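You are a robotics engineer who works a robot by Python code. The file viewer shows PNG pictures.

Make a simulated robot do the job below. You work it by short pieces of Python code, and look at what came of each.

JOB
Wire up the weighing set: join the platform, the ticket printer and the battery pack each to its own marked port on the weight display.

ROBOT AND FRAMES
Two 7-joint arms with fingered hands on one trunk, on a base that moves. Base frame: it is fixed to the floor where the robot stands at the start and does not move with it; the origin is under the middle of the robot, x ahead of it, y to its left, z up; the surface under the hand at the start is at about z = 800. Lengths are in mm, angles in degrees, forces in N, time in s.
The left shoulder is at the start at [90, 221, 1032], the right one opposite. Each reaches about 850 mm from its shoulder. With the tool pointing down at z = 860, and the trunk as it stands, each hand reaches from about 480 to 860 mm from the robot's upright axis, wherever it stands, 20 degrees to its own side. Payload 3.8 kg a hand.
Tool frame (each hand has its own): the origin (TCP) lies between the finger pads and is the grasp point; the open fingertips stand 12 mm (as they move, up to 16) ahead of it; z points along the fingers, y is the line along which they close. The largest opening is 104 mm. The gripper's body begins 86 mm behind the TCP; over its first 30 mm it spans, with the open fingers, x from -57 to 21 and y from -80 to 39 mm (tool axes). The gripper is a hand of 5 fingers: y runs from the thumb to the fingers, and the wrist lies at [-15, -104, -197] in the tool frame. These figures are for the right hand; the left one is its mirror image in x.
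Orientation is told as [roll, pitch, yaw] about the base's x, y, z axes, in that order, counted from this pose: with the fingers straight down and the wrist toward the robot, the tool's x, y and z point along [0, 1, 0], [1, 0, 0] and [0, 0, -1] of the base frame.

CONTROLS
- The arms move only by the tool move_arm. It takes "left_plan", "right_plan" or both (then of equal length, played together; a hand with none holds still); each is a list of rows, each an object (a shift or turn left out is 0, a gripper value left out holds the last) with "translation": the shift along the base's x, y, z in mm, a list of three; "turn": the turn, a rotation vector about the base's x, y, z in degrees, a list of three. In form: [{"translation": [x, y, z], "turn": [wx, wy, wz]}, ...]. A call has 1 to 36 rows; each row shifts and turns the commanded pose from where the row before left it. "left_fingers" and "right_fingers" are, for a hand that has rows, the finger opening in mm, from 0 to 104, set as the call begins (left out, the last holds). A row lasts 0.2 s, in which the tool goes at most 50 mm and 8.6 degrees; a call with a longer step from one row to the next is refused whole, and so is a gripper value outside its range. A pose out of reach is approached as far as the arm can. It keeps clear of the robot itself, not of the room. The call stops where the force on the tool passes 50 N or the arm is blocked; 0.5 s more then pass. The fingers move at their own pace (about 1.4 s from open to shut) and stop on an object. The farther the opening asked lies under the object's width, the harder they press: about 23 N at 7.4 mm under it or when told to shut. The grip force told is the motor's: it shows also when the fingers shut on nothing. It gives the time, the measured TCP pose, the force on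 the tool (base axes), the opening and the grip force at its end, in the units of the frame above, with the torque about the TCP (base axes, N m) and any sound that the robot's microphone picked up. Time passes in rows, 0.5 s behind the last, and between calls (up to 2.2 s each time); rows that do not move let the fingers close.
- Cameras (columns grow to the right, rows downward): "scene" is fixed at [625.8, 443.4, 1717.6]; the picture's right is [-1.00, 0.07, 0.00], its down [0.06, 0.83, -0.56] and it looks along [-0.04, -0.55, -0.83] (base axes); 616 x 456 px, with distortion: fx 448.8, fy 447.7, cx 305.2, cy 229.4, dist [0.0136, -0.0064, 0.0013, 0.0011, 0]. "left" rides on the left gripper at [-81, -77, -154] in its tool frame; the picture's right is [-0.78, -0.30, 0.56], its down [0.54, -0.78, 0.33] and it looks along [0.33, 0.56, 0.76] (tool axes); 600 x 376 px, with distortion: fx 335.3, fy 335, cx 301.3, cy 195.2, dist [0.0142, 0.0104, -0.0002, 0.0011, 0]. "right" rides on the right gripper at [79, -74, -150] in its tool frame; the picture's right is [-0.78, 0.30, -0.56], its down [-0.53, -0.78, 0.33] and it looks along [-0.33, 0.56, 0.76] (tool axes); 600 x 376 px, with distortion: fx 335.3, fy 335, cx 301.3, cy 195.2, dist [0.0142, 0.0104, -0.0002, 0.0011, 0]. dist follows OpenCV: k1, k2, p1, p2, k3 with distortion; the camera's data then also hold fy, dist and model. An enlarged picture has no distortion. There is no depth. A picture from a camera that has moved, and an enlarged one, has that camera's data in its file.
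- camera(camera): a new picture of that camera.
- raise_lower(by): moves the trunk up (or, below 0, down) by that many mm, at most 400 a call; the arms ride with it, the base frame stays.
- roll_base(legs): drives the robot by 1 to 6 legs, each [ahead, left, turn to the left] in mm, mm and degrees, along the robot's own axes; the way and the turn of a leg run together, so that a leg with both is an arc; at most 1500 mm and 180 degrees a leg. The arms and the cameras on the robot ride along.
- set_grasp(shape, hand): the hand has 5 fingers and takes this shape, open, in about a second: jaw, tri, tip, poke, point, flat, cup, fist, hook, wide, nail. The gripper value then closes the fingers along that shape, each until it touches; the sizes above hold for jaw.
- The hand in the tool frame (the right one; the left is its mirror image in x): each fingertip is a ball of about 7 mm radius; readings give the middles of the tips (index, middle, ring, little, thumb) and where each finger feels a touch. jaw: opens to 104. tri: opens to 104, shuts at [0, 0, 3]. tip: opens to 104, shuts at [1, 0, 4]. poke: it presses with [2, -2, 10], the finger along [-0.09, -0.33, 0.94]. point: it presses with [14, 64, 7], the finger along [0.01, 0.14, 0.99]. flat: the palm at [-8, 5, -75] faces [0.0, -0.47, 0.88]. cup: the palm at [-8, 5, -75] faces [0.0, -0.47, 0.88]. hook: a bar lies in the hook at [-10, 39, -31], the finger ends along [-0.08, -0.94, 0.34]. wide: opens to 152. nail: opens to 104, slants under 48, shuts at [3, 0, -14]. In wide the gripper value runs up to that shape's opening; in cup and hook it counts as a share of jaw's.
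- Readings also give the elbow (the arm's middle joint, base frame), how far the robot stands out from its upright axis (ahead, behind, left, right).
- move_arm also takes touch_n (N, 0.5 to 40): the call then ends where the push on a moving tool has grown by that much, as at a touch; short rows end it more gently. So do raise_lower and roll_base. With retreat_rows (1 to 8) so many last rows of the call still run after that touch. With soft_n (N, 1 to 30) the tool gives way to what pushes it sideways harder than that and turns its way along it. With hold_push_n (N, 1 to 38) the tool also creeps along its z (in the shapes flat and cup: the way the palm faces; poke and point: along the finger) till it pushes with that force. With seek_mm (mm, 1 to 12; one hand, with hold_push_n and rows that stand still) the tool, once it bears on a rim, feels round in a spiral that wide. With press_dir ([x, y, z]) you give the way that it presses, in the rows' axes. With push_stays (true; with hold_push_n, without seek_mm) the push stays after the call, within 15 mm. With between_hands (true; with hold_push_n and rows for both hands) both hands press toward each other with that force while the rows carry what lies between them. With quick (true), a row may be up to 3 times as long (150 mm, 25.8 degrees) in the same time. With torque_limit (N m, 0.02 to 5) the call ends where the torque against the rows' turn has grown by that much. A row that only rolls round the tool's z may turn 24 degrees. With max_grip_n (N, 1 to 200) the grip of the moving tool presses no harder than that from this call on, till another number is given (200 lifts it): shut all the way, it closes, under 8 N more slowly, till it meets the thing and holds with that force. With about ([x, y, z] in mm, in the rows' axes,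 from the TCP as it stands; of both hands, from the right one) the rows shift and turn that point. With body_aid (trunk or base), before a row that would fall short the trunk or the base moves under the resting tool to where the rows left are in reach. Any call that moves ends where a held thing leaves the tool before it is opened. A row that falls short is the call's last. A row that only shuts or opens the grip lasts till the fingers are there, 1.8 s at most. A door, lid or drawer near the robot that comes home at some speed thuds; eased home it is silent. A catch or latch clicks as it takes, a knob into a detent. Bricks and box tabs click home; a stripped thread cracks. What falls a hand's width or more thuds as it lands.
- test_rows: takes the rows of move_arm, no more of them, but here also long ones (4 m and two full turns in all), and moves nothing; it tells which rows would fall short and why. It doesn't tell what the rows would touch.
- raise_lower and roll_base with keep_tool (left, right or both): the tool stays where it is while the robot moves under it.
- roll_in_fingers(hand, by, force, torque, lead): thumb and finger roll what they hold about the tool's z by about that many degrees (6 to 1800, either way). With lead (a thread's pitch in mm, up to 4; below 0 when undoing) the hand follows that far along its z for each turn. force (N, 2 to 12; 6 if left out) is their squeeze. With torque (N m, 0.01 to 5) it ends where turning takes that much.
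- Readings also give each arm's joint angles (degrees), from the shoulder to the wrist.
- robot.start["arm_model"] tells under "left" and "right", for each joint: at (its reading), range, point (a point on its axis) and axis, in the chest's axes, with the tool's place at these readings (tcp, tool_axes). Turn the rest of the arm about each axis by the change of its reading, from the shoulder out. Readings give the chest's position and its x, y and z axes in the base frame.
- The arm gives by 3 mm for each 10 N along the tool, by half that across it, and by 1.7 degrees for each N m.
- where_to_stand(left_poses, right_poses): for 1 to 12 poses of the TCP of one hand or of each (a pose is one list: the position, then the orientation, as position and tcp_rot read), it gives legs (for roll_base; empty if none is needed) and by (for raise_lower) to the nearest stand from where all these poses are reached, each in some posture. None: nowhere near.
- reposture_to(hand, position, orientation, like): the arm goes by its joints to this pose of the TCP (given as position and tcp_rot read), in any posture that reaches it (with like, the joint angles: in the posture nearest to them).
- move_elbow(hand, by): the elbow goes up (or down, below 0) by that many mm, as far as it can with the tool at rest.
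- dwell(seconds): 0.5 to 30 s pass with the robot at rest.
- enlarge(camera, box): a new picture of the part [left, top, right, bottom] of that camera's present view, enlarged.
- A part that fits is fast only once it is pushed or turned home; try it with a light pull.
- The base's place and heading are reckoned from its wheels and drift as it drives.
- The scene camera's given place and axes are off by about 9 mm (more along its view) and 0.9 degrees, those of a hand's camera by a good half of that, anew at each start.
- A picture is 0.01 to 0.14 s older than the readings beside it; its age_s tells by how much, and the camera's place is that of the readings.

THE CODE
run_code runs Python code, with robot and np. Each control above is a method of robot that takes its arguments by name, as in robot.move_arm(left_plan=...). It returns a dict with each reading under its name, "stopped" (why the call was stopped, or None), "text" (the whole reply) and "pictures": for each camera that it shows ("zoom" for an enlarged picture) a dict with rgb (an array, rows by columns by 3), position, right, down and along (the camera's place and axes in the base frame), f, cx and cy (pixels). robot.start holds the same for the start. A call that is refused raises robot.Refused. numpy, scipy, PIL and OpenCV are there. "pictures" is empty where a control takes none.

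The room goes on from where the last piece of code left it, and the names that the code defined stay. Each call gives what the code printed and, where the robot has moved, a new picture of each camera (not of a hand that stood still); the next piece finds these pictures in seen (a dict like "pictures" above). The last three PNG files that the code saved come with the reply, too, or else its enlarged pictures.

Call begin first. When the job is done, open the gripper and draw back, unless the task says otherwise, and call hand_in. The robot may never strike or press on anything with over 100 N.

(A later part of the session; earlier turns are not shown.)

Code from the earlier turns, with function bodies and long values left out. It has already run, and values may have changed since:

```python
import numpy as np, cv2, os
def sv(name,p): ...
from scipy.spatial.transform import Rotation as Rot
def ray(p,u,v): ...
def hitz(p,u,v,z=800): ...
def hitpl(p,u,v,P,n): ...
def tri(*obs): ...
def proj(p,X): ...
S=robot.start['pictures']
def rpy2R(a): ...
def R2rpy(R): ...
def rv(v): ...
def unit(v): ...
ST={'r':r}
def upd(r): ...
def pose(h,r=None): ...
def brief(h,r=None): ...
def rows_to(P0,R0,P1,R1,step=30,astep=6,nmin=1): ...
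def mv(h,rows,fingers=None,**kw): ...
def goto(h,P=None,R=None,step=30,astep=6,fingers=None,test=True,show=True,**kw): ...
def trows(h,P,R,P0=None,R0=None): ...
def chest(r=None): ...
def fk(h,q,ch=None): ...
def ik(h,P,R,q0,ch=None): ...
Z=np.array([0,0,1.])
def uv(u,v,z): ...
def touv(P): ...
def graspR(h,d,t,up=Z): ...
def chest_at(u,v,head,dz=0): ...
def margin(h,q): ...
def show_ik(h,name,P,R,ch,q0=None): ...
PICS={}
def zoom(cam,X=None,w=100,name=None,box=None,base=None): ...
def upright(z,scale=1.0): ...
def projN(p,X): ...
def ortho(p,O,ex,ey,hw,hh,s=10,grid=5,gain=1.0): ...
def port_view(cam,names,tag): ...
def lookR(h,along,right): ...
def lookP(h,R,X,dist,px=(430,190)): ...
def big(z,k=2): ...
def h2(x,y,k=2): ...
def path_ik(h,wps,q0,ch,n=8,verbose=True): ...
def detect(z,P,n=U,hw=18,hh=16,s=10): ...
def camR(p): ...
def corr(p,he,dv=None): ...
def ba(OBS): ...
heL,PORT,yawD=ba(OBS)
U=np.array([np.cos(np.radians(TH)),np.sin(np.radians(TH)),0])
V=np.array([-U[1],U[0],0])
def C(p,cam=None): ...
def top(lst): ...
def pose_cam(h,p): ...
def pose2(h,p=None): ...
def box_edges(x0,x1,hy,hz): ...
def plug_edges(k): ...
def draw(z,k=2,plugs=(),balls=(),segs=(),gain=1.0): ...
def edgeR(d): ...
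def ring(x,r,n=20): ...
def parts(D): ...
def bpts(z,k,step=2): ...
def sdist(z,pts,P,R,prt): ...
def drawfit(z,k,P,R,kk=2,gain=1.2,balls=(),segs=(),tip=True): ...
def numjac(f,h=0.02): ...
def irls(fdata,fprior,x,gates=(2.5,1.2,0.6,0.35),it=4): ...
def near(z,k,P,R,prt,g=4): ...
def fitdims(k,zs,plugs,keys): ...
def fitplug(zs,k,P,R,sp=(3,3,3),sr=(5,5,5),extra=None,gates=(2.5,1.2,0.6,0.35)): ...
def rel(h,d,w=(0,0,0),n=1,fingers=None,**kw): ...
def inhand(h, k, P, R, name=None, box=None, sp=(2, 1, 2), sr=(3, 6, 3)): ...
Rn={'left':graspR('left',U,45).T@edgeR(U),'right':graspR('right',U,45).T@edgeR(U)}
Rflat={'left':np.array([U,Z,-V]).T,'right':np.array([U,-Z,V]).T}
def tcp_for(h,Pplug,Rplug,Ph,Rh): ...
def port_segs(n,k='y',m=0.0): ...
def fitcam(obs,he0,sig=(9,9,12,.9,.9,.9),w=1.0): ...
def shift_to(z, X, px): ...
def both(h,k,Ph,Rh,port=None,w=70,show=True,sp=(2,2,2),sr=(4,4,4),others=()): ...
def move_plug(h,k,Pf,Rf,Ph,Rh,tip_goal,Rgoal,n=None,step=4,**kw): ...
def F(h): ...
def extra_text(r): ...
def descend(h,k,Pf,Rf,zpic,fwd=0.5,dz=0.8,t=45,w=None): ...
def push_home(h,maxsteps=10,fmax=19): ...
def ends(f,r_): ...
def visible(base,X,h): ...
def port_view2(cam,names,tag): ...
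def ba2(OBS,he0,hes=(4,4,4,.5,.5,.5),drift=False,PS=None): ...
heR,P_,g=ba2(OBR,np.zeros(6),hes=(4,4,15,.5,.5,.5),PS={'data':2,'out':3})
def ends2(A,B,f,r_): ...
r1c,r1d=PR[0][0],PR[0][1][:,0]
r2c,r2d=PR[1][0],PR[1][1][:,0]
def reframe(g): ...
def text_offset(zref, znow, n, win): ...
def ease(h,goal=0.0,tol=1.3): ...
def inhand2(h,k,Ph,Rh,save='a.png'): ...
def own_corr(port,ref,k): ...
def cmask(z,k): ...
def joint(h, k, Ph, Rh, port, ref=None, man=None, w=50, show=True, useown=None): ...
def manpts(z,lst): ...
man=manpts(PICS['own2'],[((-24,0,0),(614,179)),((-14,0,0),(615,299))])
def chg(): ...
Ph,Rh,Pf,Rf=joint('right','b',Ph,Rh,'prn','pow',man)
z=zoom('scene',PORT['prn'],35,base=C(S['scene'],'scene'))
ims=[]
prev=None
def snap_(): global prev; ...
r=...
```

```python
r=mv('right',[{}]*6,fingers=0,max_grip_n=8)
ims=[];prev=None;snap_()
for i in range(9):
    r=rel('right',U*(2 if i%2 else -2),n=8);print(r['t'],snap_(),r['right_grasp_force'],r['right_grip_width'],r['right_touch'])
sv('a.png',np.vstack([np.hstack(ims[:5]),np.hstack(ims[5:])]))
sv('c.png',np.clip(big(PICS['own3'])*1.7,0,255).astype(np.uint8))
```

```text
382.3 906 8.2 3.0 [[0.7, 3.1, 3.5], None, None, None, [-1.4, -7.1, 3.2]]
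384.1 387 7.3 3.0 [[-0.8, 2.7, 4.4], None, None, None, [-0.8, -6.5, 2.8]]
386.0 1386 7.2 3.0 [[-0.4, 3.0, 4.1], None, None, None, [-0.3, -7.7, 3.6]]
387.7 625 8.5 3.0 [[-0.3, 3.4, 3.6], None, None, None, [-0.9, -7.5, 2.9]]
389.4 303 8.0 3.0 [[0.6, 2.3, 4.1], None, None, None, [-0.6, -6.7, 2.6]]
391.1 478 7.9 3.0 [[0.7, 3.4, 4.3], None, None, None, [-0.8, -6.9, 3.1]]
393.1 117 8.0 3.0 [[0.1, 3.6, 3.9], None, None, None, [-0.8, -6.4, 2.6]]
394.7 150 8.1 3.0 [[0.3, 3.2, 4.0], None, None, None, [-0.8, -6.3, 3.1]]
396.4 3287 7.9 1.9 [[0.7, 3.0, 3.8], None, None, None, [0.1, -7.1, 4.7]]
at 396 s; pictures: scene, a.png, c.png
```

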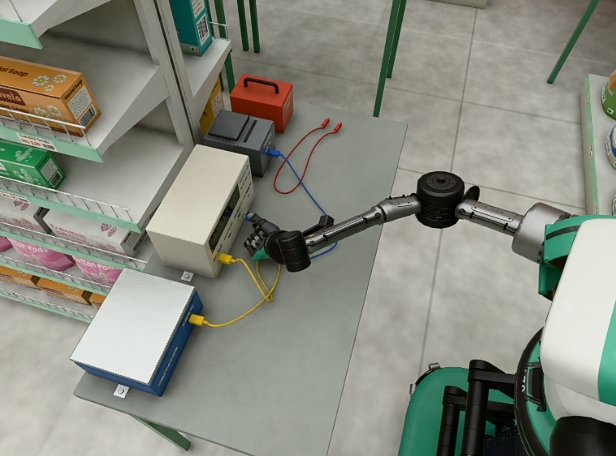

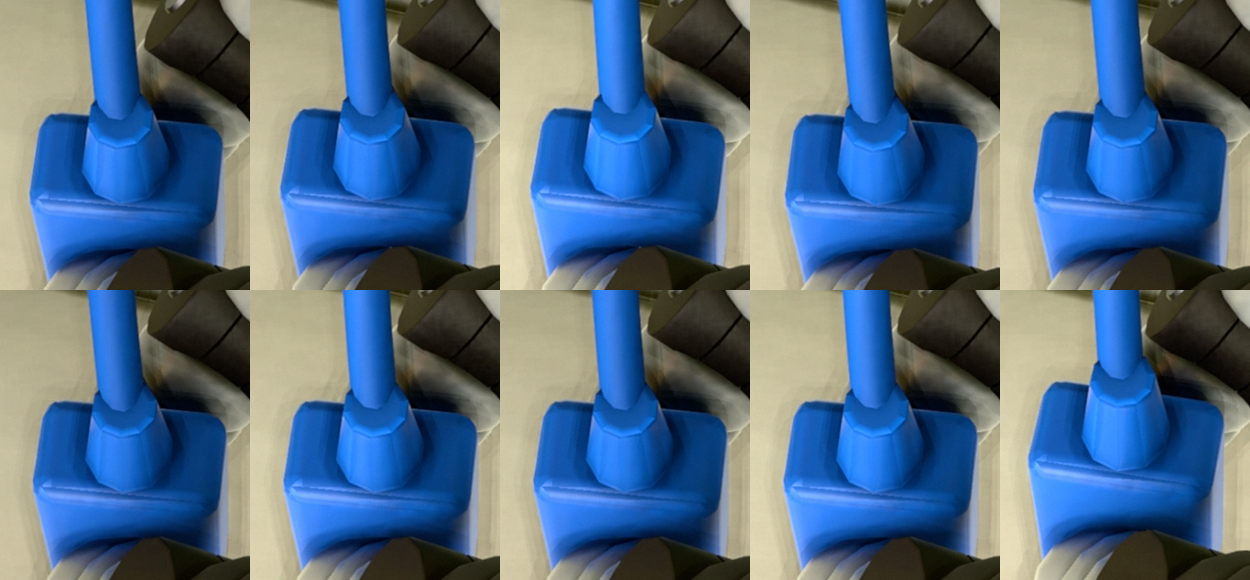

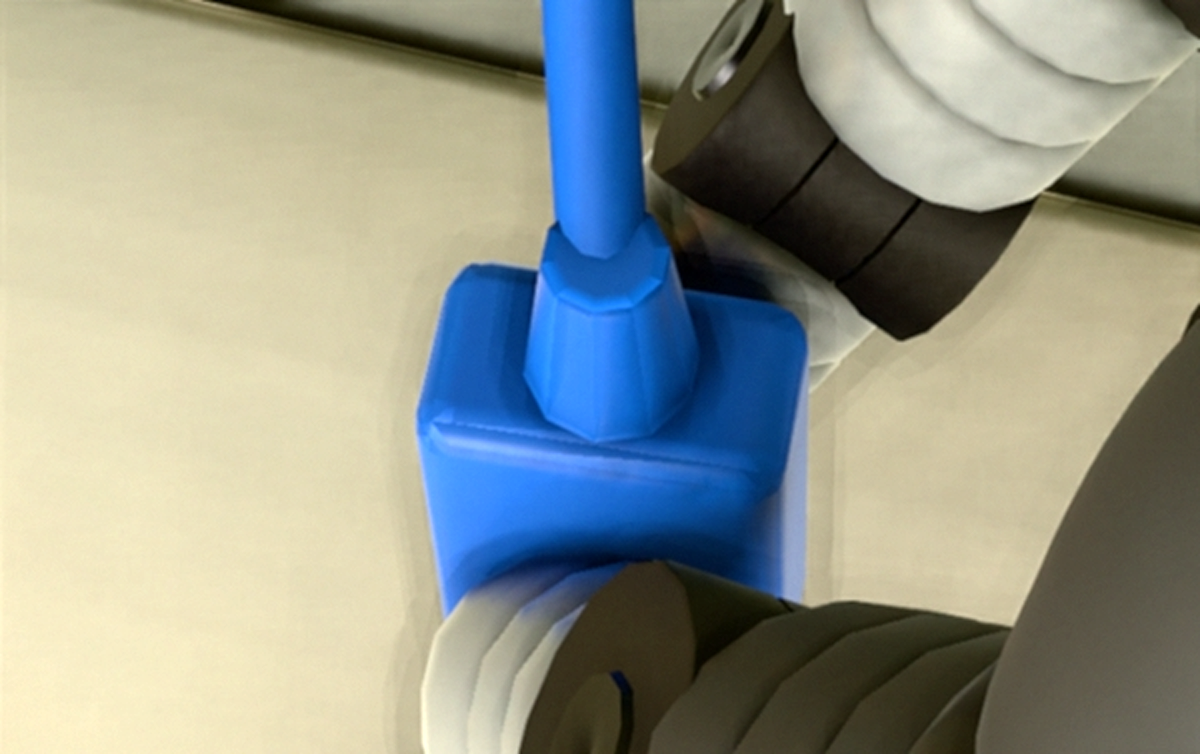

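```python
TPL=PICS['own2']
def gradimg(z):
    a=z['rgb'].astype(np.float32);a=cv2.GaussianBlur(a[...,2]+a[...,1],(0,0),1.0);a=np.log(a+20);return a-cv2.GaussianBlur(a,(0,0),6)
def automan(save=None):
    z=zoom('right',box=[255,215,325,275],name='own3');I=gradimg(z);T=gradimg(TPL);out=[];pr=None
    for X,(cx,cy),(x0,x1,y0,y1) in [((-24,0,0),(614,179),(-36,36,-8,34)),((-14,0,0),(615,299),(-46,46,-5,44))]:
        c=np.array(h2(cx,cy));ci=np.round(c).astype(int);t=T[ci[1]+y0:ci[1]+y1,ci[0]+x0:ci[0]+x1]
        m=cv2.matchTemplate(I,t,cv2.TM_CCOEFF_NORMED);mk=np.full_like(m,-1)
        g=ci+[x0,y0] if pr is None else ci+[x0,y0]+np.round(pr*0.7).astype(int);w=45 if pr is None else 12
        sl=(slice(max(g[1]-w,0),g[1]+w+(25 if pr is None else 0)),slice(max(g[0]-w,0),g[0]+w));mk[sl]=m[sl]
        _,mx,_,loc=cv2.minMaxLoc(mk);d=np.array(loc)-ci-[x0,y0];pr=d;p=(c+d+.5)*2-.5;out.append((X,tuple(p)));print('   pt',p,round(mx,2),end='')
    print();return manpts(z,out)
man=automan()
Ph,Rh,Pf,Rf=joint('right','b',Ph,Rn['right']@rv([-6,6,0]),'prn','pow',man,show=False)
r=move_plug('right','b',Pf,Rf,Ph,Rh,PORT['prn']-U*2.5,Rflat['right'],n=4)
man=automan()
Ph,Rh,Pf,Rf=joint('right','b',Ph,Rh,'prn','pow',man)
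```

```text
pt [608. 257.] 0.87   pt [611. 357.] 0.91
dx [-2.37 -3.69  1.94 -0.8   0.93  2.37] own shift [-1.    1.66  0.8 ] sd [0.23 0.28 0.19 0.83 0.18 0.46] [(82, 0.14), (79, 0.08)]
TIP-PORT [-8.53 -0.02 -1.98] dir [ 0.99 -0.02 -0.11] y axis [-0.11 -0.08 -0.99]
in hand [ 0.48 -0.45  5.66] [-6.67  7.05  2.36]
move [ 5.86 -0.42 -0.67] turn [ 4.53 -6.2   0.72]
right t 397.7 stop: None P [713.4, -163.2, 844.4] rpy [-72.0, 82.8, 53.3] F [0.0, 1.3, -0.6] w 1.9 gf 8.3 q [85.8, 29.2, -72.9, 79.7, 21.6, -80.5, -93.4] elb [295.2, -121.9, 947.5]
    {'right_touch': [[0.6, 2.9, 3.8], None, None, None, [-1.0, -7.3, 2.4]]}
   pt [612. 265.] 0.86   pt [617. 365.] 0.9
dx [-0.03 -1.32  1.61 -2.12 -0.19  0.36] own shift [-0.4   1.28  1.27] sd [0.2  0.24 0.18 0.81 0.17 0.44] [(82, 0.12), (91, 0.09)]
TIP-PORT [-2.95  0.43  0.29] dir [ 1.  0. -0.] y axis [-0.   -0.04 -1.  ]
in hand [-0.   -0.45  5.77] [-8.77  6.84  2.86]
at 398 s; pictures: scene, right, a.png, b.png
```

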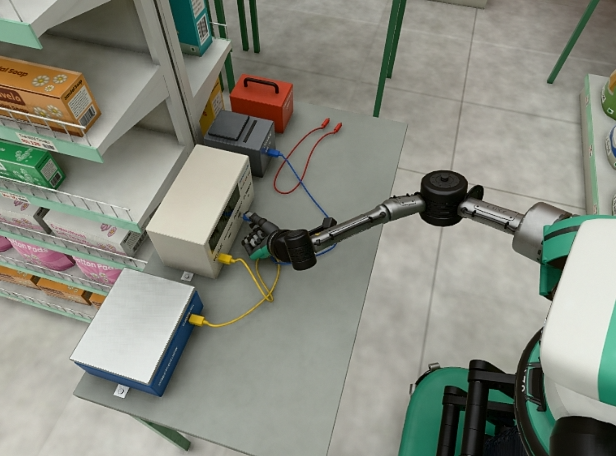

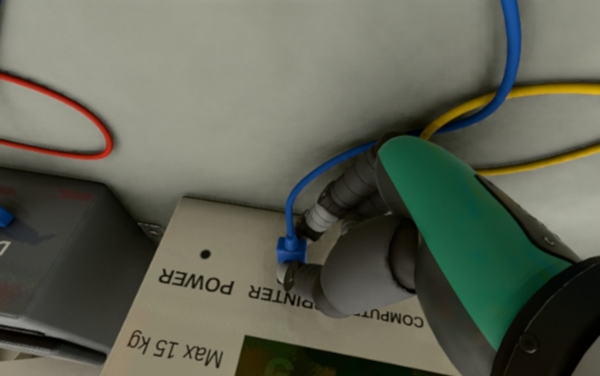

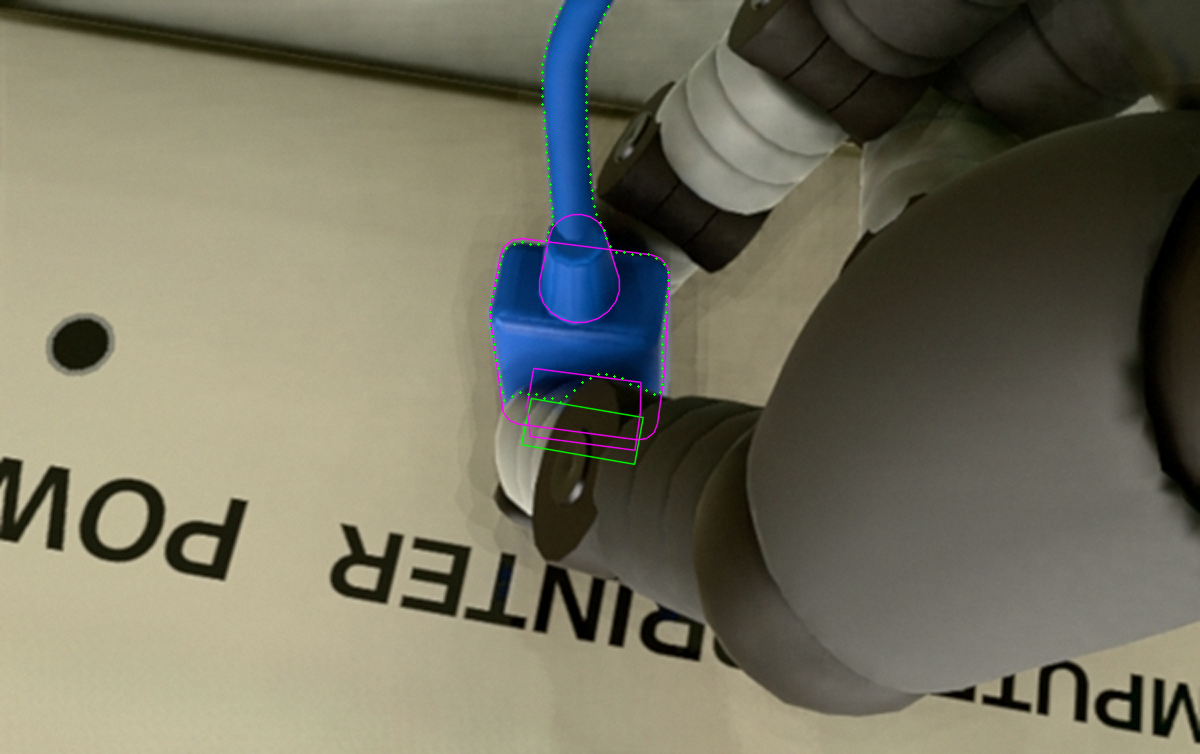

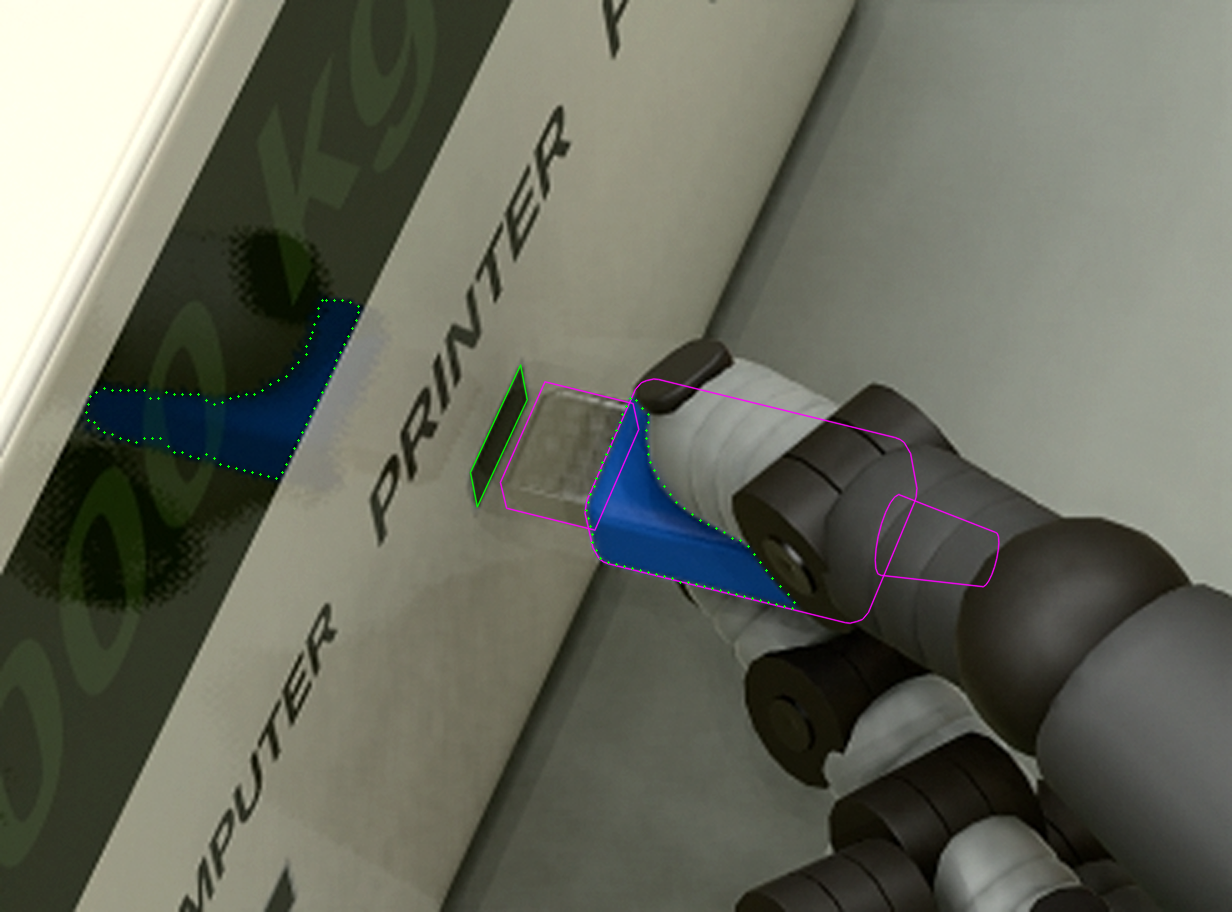

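```python
man=automan()
Ph,Rh,Pf,Rf=joint('right','b',Ph,Rh,'prn','pow',man,show=False)
e=touv(Pf+Rf[:,0]*23-PORT['prn'])
if abs(e[1])<1 and abs(e[2])<1:
    rows=[{'translation':(U*1.2-V*e[1]*.8-Z*e[2]*.8).tolist()}]+[{'translation':(U*1.5).tolist()}]*4
    r=mv('right',rows,touch_n=3);brief('right');print(F('right'))
    man=automan()
    Ph,Rh,Pf,Rf=joint('right','b',Ph,Rh,'prn','pow',man)
```

```text
pt [612. 265.] 0.86   pt [617. 365.] 0.9
dx [-0.41 -1.4   1.25 -0.74 -0.1  -0.19] own shift [-0.28  1.26  1.22] sd [0.2  0.24 0.18 0.75 0.16 0.44] [(83, 0.12), (91, 0.09)]
TIP-PORT [-2.96  0.5   0.44] dir [ 1.    0.01 -0.  ] y axis [-0.   -0.05 -1.  ]
in hand [ 0.02 -0.58  5.64] [-9.51  6.71  2.73]
right t 399.5 stop: stopped in row 5 (right hand): the force on the tool changed by as much as was asked; the commanded pose now lies on the row's line, as far along as the tool got P [716.1, -166.3, 844.0] rpy [-71.8, 83.1, 53.7] F [-1.4, 0.6, -1.2] w 1.9 gf 8.6 q [86.0, 28.4, -72.8, 77.8, 21.6, -79.6, -94.0] elb [295.3, -121.6, 950.1]
    {'right_touch': [[-0.4, 2.9, 3.5], None, None, None, [-0.7, -6.5, 3.2]]}
[-1.52  0.1  -1.2 ]
   pt [606. 273.] 0.8   pt [613. 369.] 0.89
dx [-1.5  -1.59  0.48 -0.56 -0.5   1.34] own shift [-1.01  0.51  1.49] sd [0.2  0.25 0.18 0.78 0.18 0.45] [(82, 0.15), (89, 0.09)]
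TIP-PORT [ 2.4  -0.62 -1.11] dir [ 1.    0.01 -0.03] y axis [-0.02 -0.06 -1.  ]
in hand [ 0.26 -0.67  5.21] [-9.98  6.31  4.14]
at 400 s; pictures: scene, right, a.png, b.png
```

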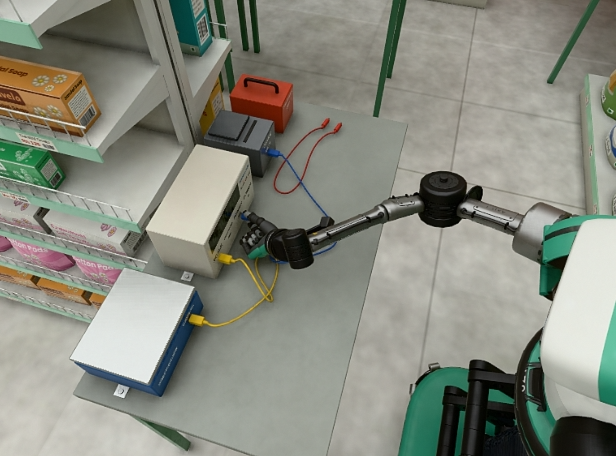

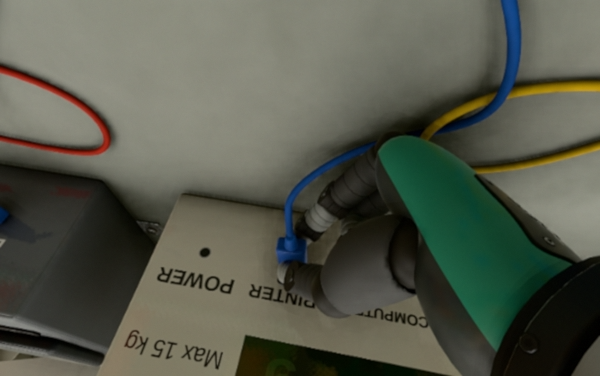

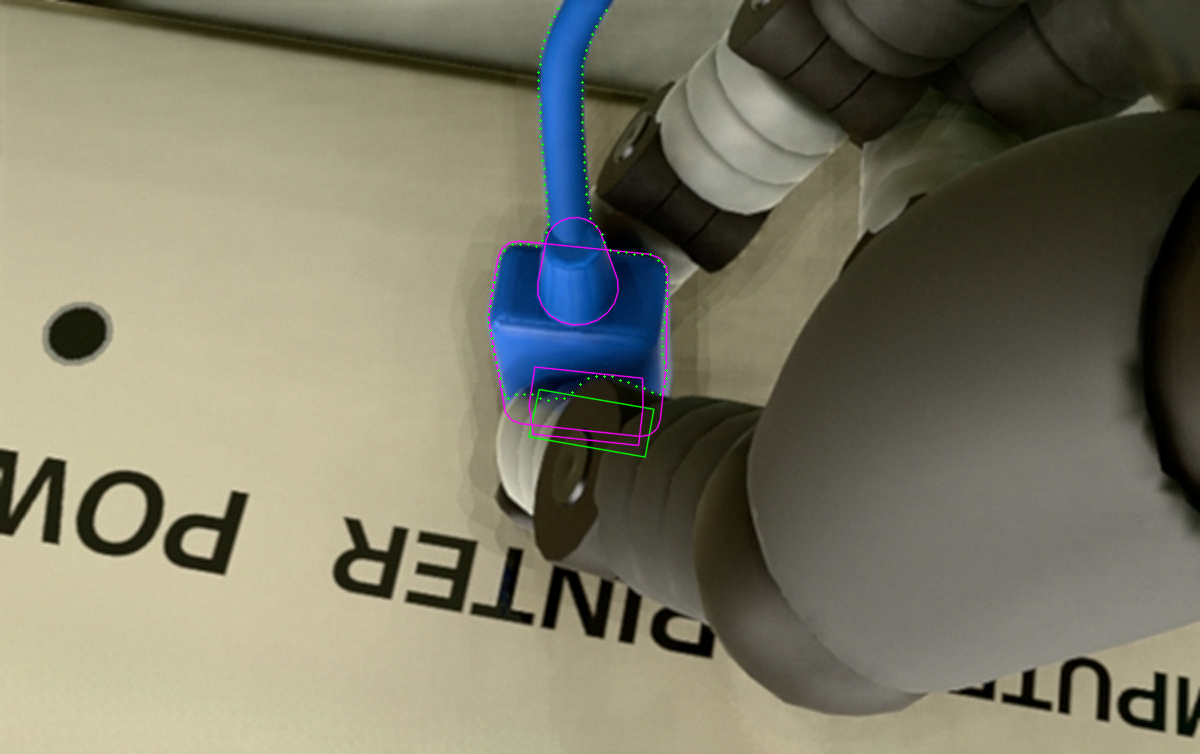

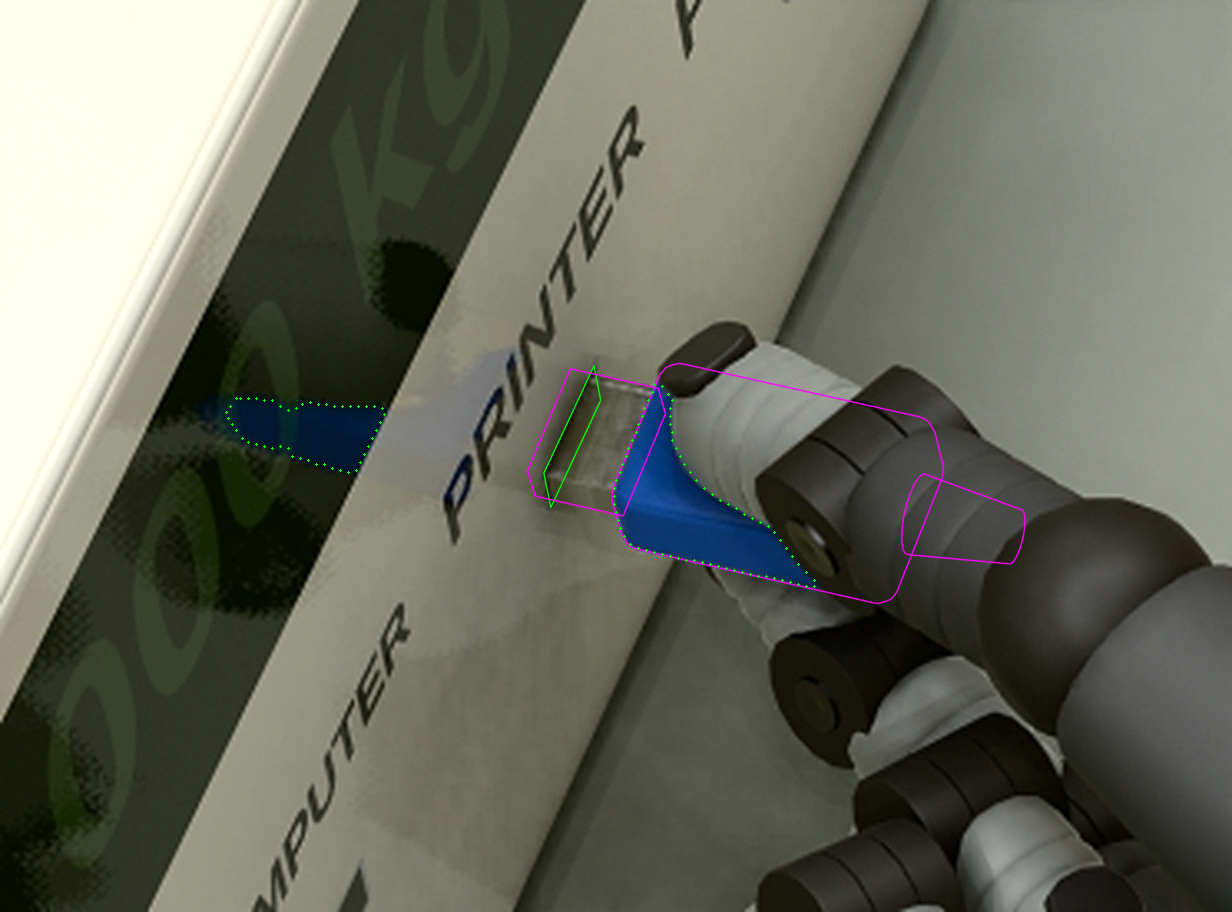

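```python
r=rel('right',U*2,n=3,touch_n=5,max_grip_n=11);print(F('right'),r['right_grasp_force'],extra_text(r))
r=rel('right',U*2,n=3,touch_n=5,max_grip_n=15);print(F('right'),r['right_grasp_force'],extra_text(r))
man=automan()
Ph,Rh,Pf,Rf=joint('right','b',Ph,Rh,'prn','pow',man)
```

```text
[-4.67 -0.6  -1.  ] 11.0 []
[-5.99  0.73 -0.8 ] 15.0 []
   pt [586. 267.] 0.79   pt [591. 363.] 0.87
dx [-1.52  0.53 -0.19  2.46  1.51  2.69] own shift [-0.55  1.16  0.12] sd [0.2  0.21 0.17 0.65 0.16 0.3 ] [(76, 0.14), (82, 0.12)]
TIP-PORT [ 3.63 -1.29 -2.63] dir [ 1.   -0.02 -0.07] y axis [-0.07 -0.02 -1.  ]
in hand [ 2.03 -0.26  5.23] [-7.43  8.12  6.55]
at 401 s; pictures: scene, a.png, b.png
```

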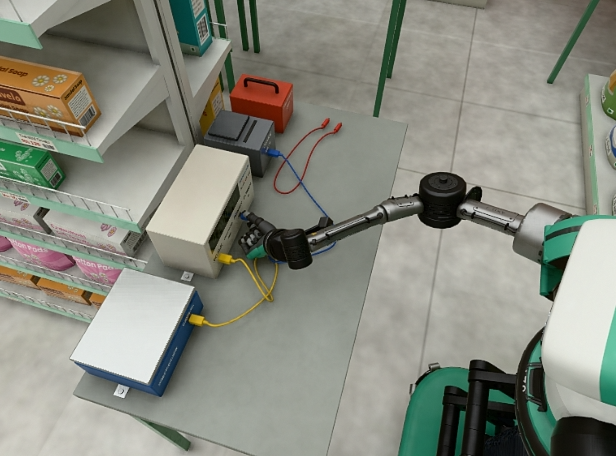

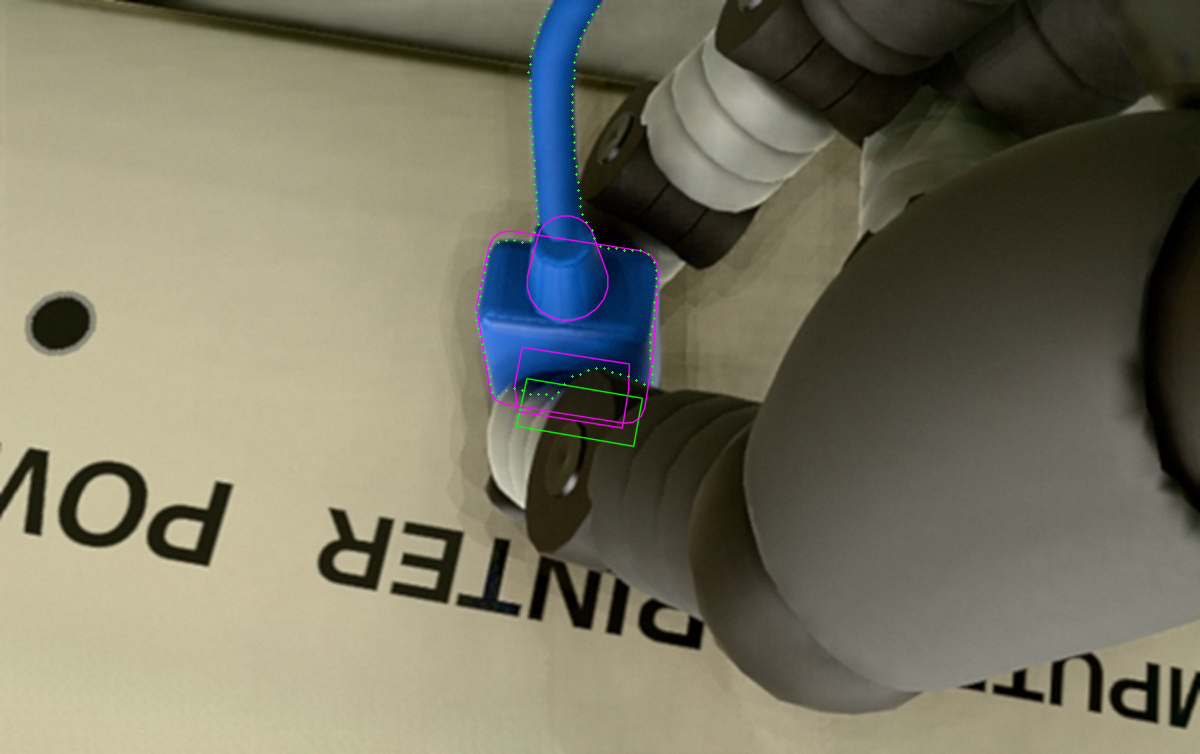

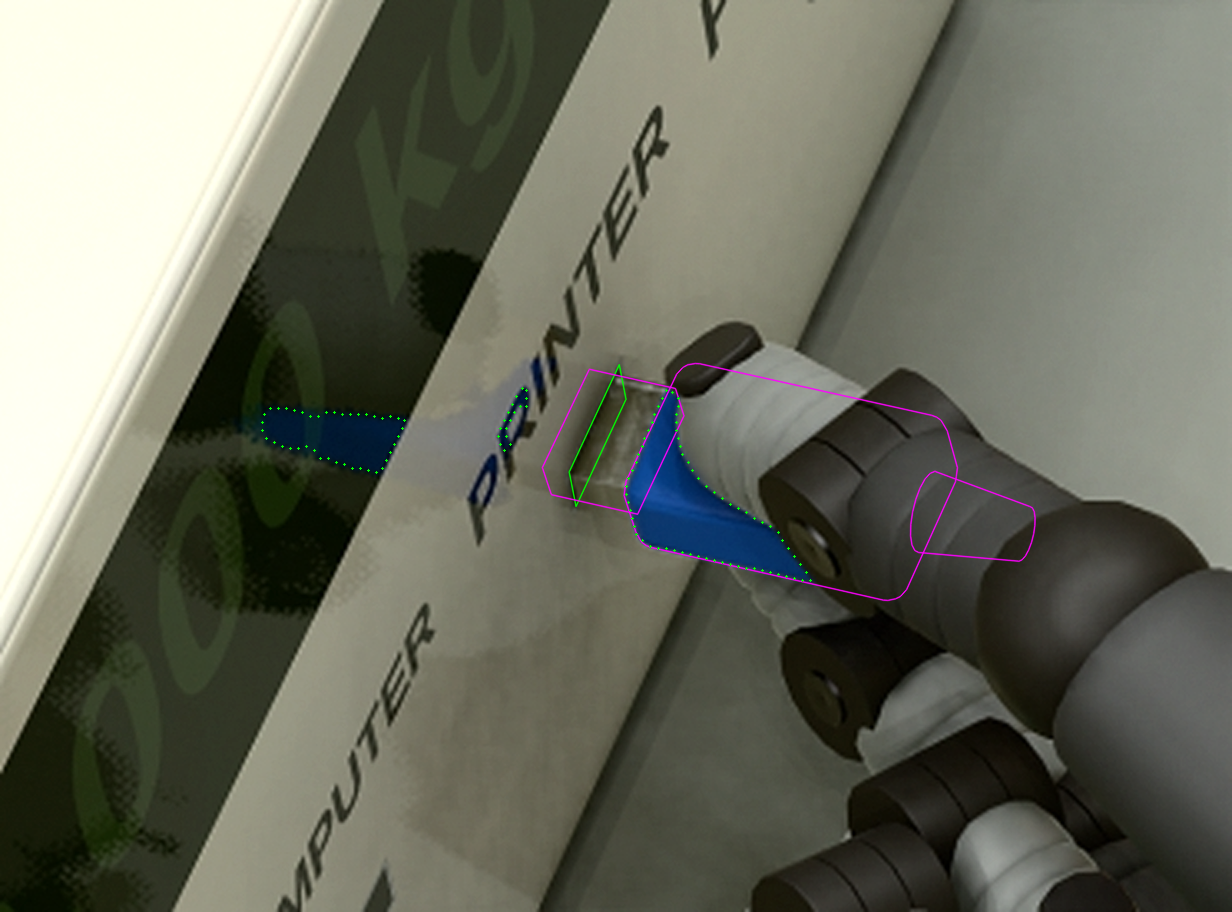

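```python
r=rel('right',U*1-Z*0.5,n=2,max_grip_n=200);print(F('right'),r['right_grasp_force'],extra_text(r))
print(push_home('right',maxsteps=8))
Ph,Rh,Pf,Rf,Ps=both('right','b',Ph,Rh,'prn',w=50);print(Ph,Rot.from_matrix(Rn['right'].T@Rh).as_rotvec(degrees=True))
```

```text
[-8.74 -1.1  -0.8 ] 22.8 []
[-10.59  -0.06   0.  ] [736.62  84.42 843.5 ] 22.7 []
[-9.58 -0.23  0.2 ] [737.08  83.42 843.7 ] 23.5 []
[-8.75 -0.78 -0.1 ] [738.5   85.09 843.3 ] 23.6 ['heard: snap']
[-12.89   2.2    0.3 ] [739.29  85.27 843.1 ] 23.1 []
[-16.31   0.77  -0.9 ] [739.59  84.42 842.7 ] 23.3 []
True
fit dx [-0.3   1.1   0.46  5.81  2.08  1.14  0.41 -0.65  0.5 ] sd [0.59 0.22 0.06 0.74 0.22 0.41] [(92, 0.15), (78, 0.15)]
tip-port own [10.91 -3.5  -4.9 ] scene [10.31 -3.02 -5.4 ]
plug dir [ 0.99 -0.05 -0.09] thin axis [-0.09  0.08 -0.99]
[2.01 0.85 4.71] [-1.68 10.59  7.13]
at 406 s; pictures: scene, right, a.png, b.png
```

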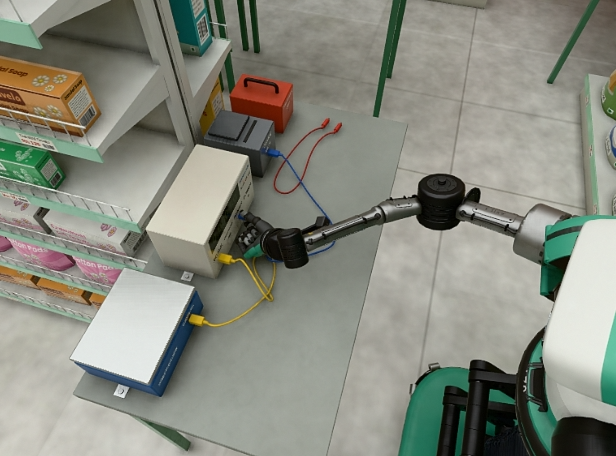

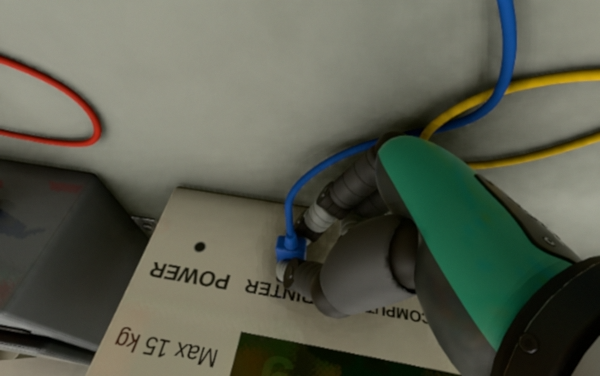

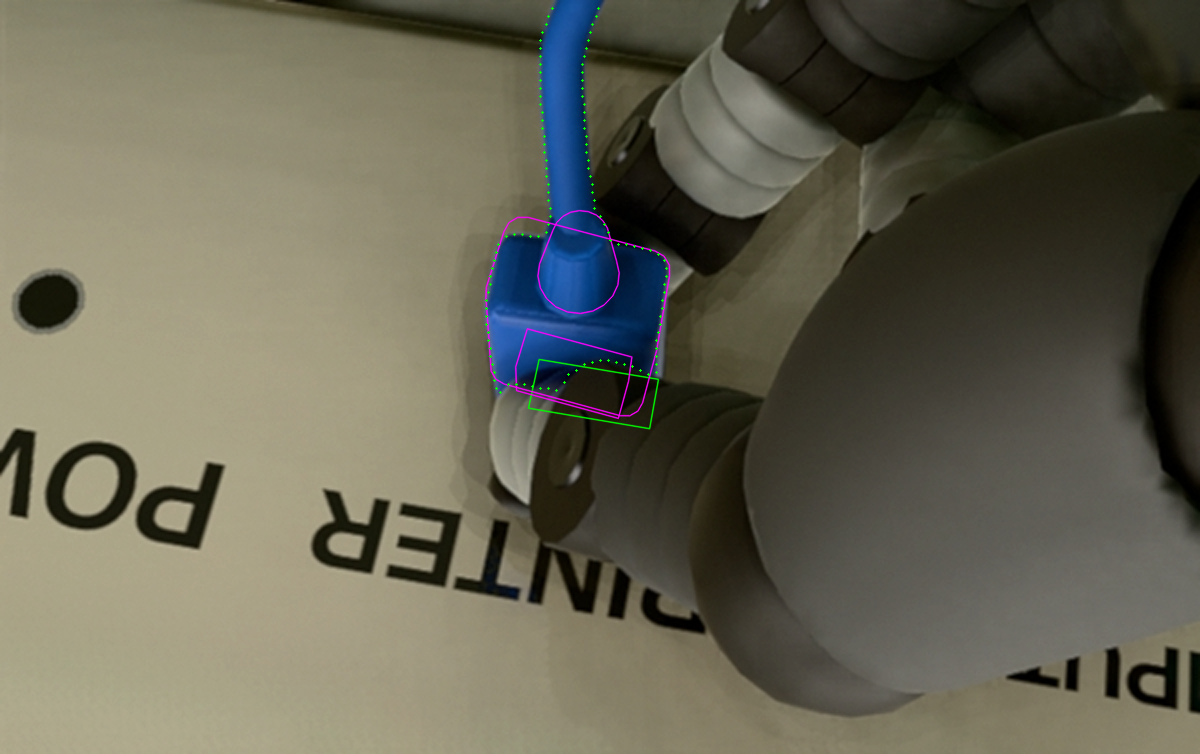

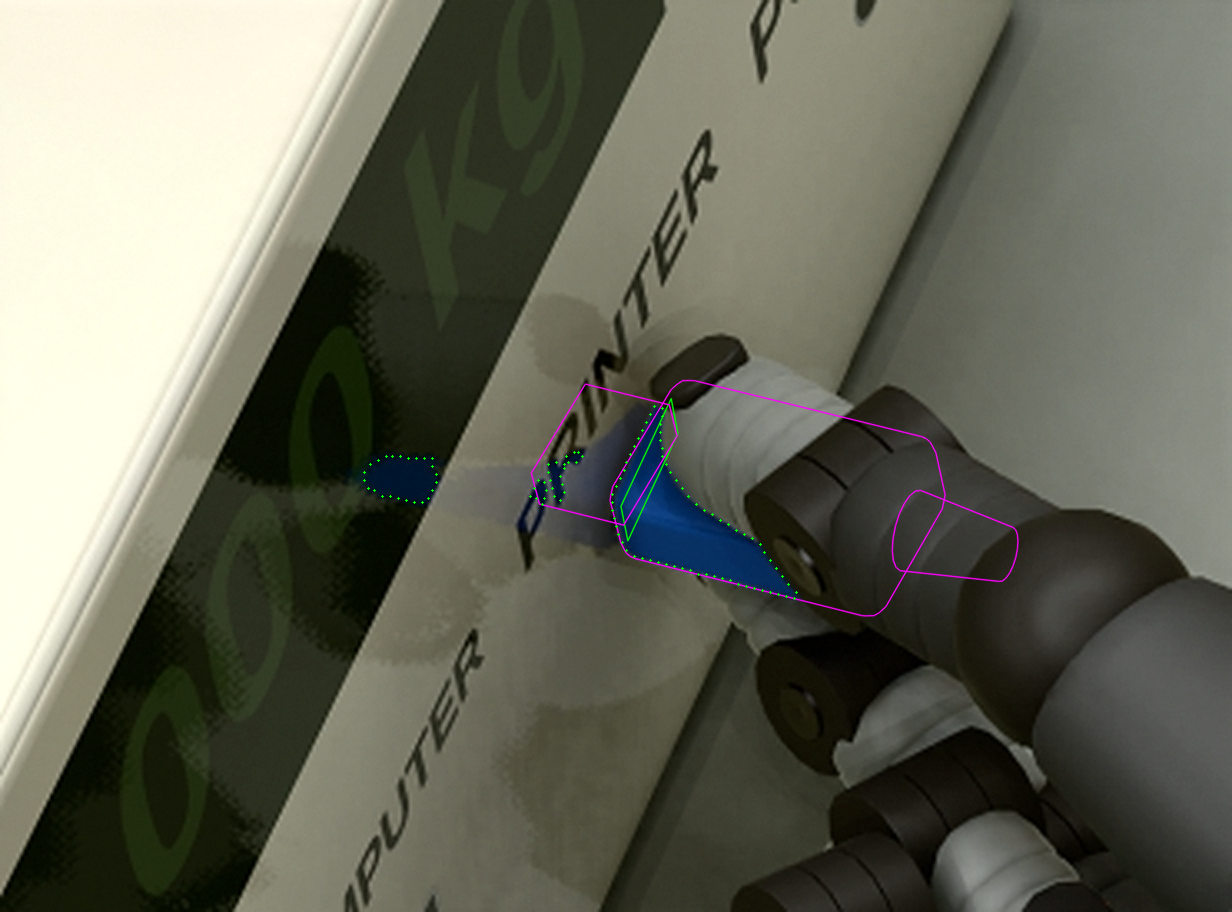

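```python
ease('right',2.8);ease('right',0,1.6)
r=mv('right',[{}]*5,fingers=19);brief('right')
r=rel('right',V*18-U*12+Z*1,n=8,touch_n=3);brief('right')
z=zoom('scene',box=[200,190,320,290]);sv('a.png',z)
```

```text
F [-17.16   0.71  -0.18] [739.59  84.42 842.7 ] []
  F [-11.55   1.41  -1.75] [739.19  84.06 842.9 ] []
  F [-5.15  2.25 -0.41] [738.63  85.03 843.4 ] []
  F [0.36 2.03 0.35] [738.07  84.52 845.1 ] []
  F [0.33 1.09 1.29] [738.13  84.64 845.  ] []
  F [1.69 1.31 1.63] [738.   84.7 845. ] []
  F [2.11 0.91 1.94] [738.   84.7 844.9] []
  F [-1.87 -0.29  1.64] [738.34  84.93 845.  ] []
  F [-0.86 -0.42  1.24] [738.25  84.9  845.  ] []
right t 418.7 stop: None P [723.3, -168.2, 844.7] rpy [-71.7, 82.9, 53.8] F [-0.11, -0.23, 0.62] w 19.9 gf 0.0 q [86.3, 27.2, -72.6, 75.4, 21.5, -78.5, -94.7] elb [302.3, -114.8, 948.3]
right t 420.7 stop: None P [718.8, -147.5, 843.1] rpy [-71.6, 83.1, 53.9] F [0.3, -0.7, -1.1] w 19.9 gf 0.1 q [85.8, 26.5, -73.0, 78.2, 20.7, -81.5, -92.9] elb [306.0, -112.3, 944.9]
at 421 s; pictures: scene, right, a.png
```

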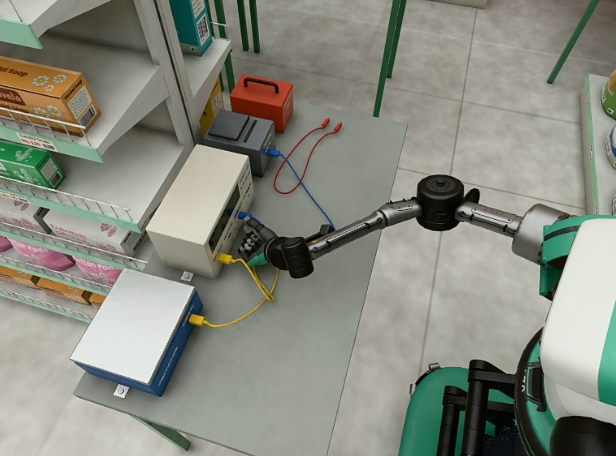

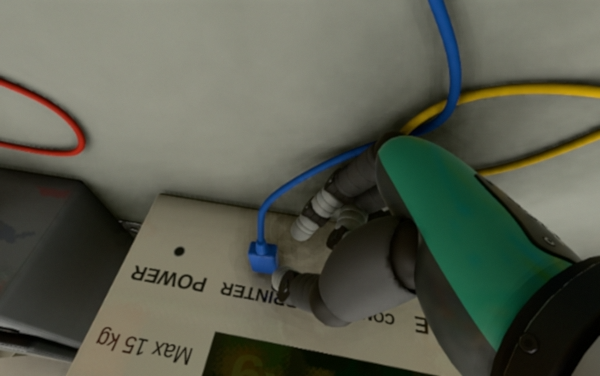

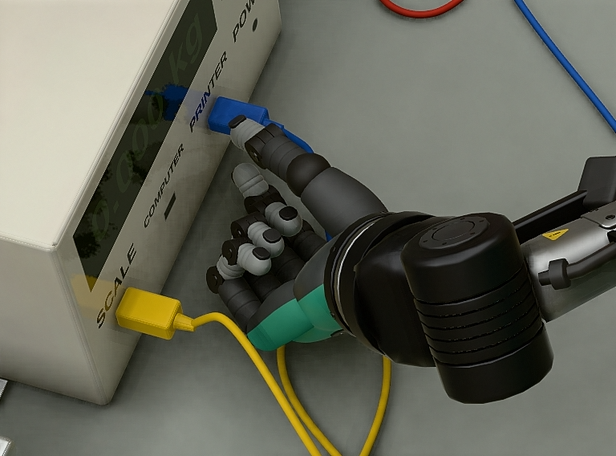

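```python
r=rel('right',Z*28-U*8-V*1,n=10,touch_n=2.5);brief('right')
r=rel('right',Z*50-U*25-V*12,n=8,touch_n=2.5);brief('right')
r=goto('right',uv(600,-120,1000),graspR('right',-V,30),show=False)
z=zoom('scene',box=[170,110,390,350]);sv('a.png',big(z))
```

```text
right t 423.0 stop: None P [708.6, -145.4, 870.5] rpy [-71.6, 83.1, 53.9] F [0.0, 0.0, 0.4] w 19.9 gf 0.1 q [87.2, 28.5, -71.5, 82.6, 22.3, -85.0, -94.0] elb [298.7, -121.5, 953.6]
right t 425.8 stop: None P [681.8, -148.1, 919.5] rpy [-71.7, 83.0, 53.7] F [0.5, -0.3, -0.1] w 19.9 gf 0.1 q [89.7, 33.3, -68.4, 91.5, 25.8, -91.5, -96.1] elb [283.0, -137.1, 969.5]
at 431 s; pictures: scene, right, a.png
```

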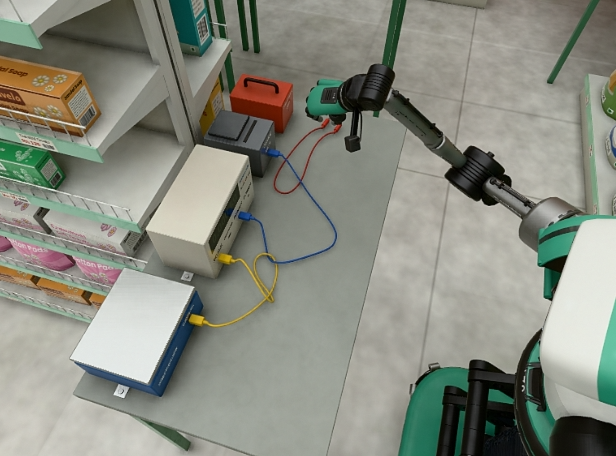

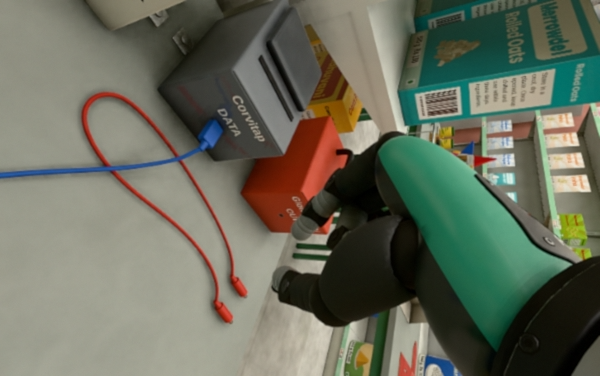

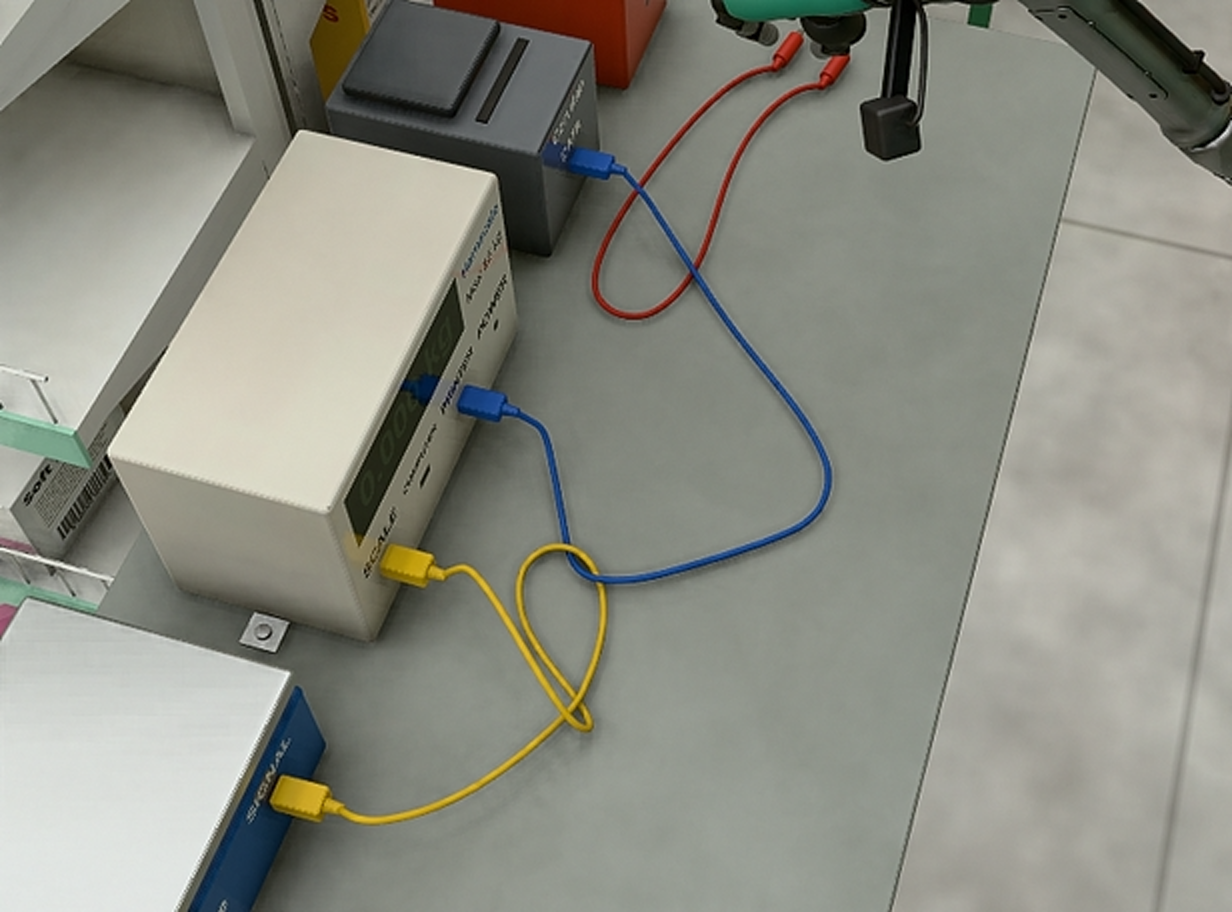

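```python
r=goto('right',uv(600,60,1020),graspR('right',-V,30),show=False,fingers=26)
r=upd(robot.roll_base(legs=[[10,-250,0]]));print(r['stopped'],r['robot x, y, heading'],touv(np.r_[r['robot x, y, heading'][:2],0]))
RiR=graspR('right',U,45);OB3=[];nm=['comp','pow','out']
for tag,P,R_ in [('z1',uv(630,-250,935),RiR),('z2',uv(640,-20,925),RiR),('z3',uv(640,-130,960),graspR('right',unit(U-V),20)),('z4',uv(630,-290,905),graspR('right',-V,45))]:
    t=trows('right',P,R_)
    if not t.startswith('every'): print(tag,t[:300]);break
    r=goto('right',P,R_,show=False)
    if r['stopped']: print(r['stopped']);break
    OB3+=port_view2('right',nm,tag)
brief('right')
he_,P_,g=ba2(OB3,heR,hes=(.7,.7,.7,.12,.12,.12),drift=True,PS={'data':.7,'out':.7})
z=zoom('right',(r1c+r2c)/2,150,'r_c');sv('a.png',z)
```

```text
None [18.3, 88.8, -21.3] [-12.58  89.79   0.  ]
z1 comp [ 0.05  2.05 -2.05] [13.8  5.9 77.5]
z1 pow [ 0.07  2.93 -2.26] [ 6.9  6.6 34.3]
z1 out [ 0.04  1.83 -2.3 ] [ 6.7  6.6 33. ]
z2 comp [ 0.04  1.56 -2.1 ] [13.6  5.8 76.8]
z2 pow [ 0.05  2.2  -2.16] [ 6.8  6.7 34.1]
z3 pow [ 0.03  1.19 -3.05] [ 6.8  6.7 34.3]
z4 out [-0.02 -0.76 -0.65] [ 6.6  6.5 32.2]
right t 445.4 stop: None P [494.8, -483.9, 905.2] rpy [-45.4, 0.0, -19.7] F [0.2, 0.5, -0.7] w 25.2 gf 0.1 q [72.4, 42.1, -40.9, 96.9, 11.0, -96.7, 4.4] elb [144.0, -389.0, 924.9]
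cost 6.608417755832789 dof 14
he [ -0.23   2.48 -17.27   0.21   0.67   0.25] [0.56 0.64 0.61 0.11 0.09 0.1 ] g [-0.31  1.26 -0.26] [1.   1.07 0.21]
comp [755.75 142.2  845.71] [ 0.07 -0.15 -0.1 ]
out [ 754.81 -292.48  845.96] [0.12 0.09 0.08]
pow [755.73  22.06 845.75] [-0.09  0.13 -0.06]
z1 [ 0.05 -0.14  0.26 -0.   -0.05 -0.03]
z2 [-0.14 -0.33  0.42  0.02 -0.07 -0.02]
z3 [ 0.26  0.29  0.35  0.04 -0.08  0.04]
z4 [-0.16  0.17 -0.54  0.07  0.05 -0.01]
at 445 s; pictures: scene, right, left, a.png
```

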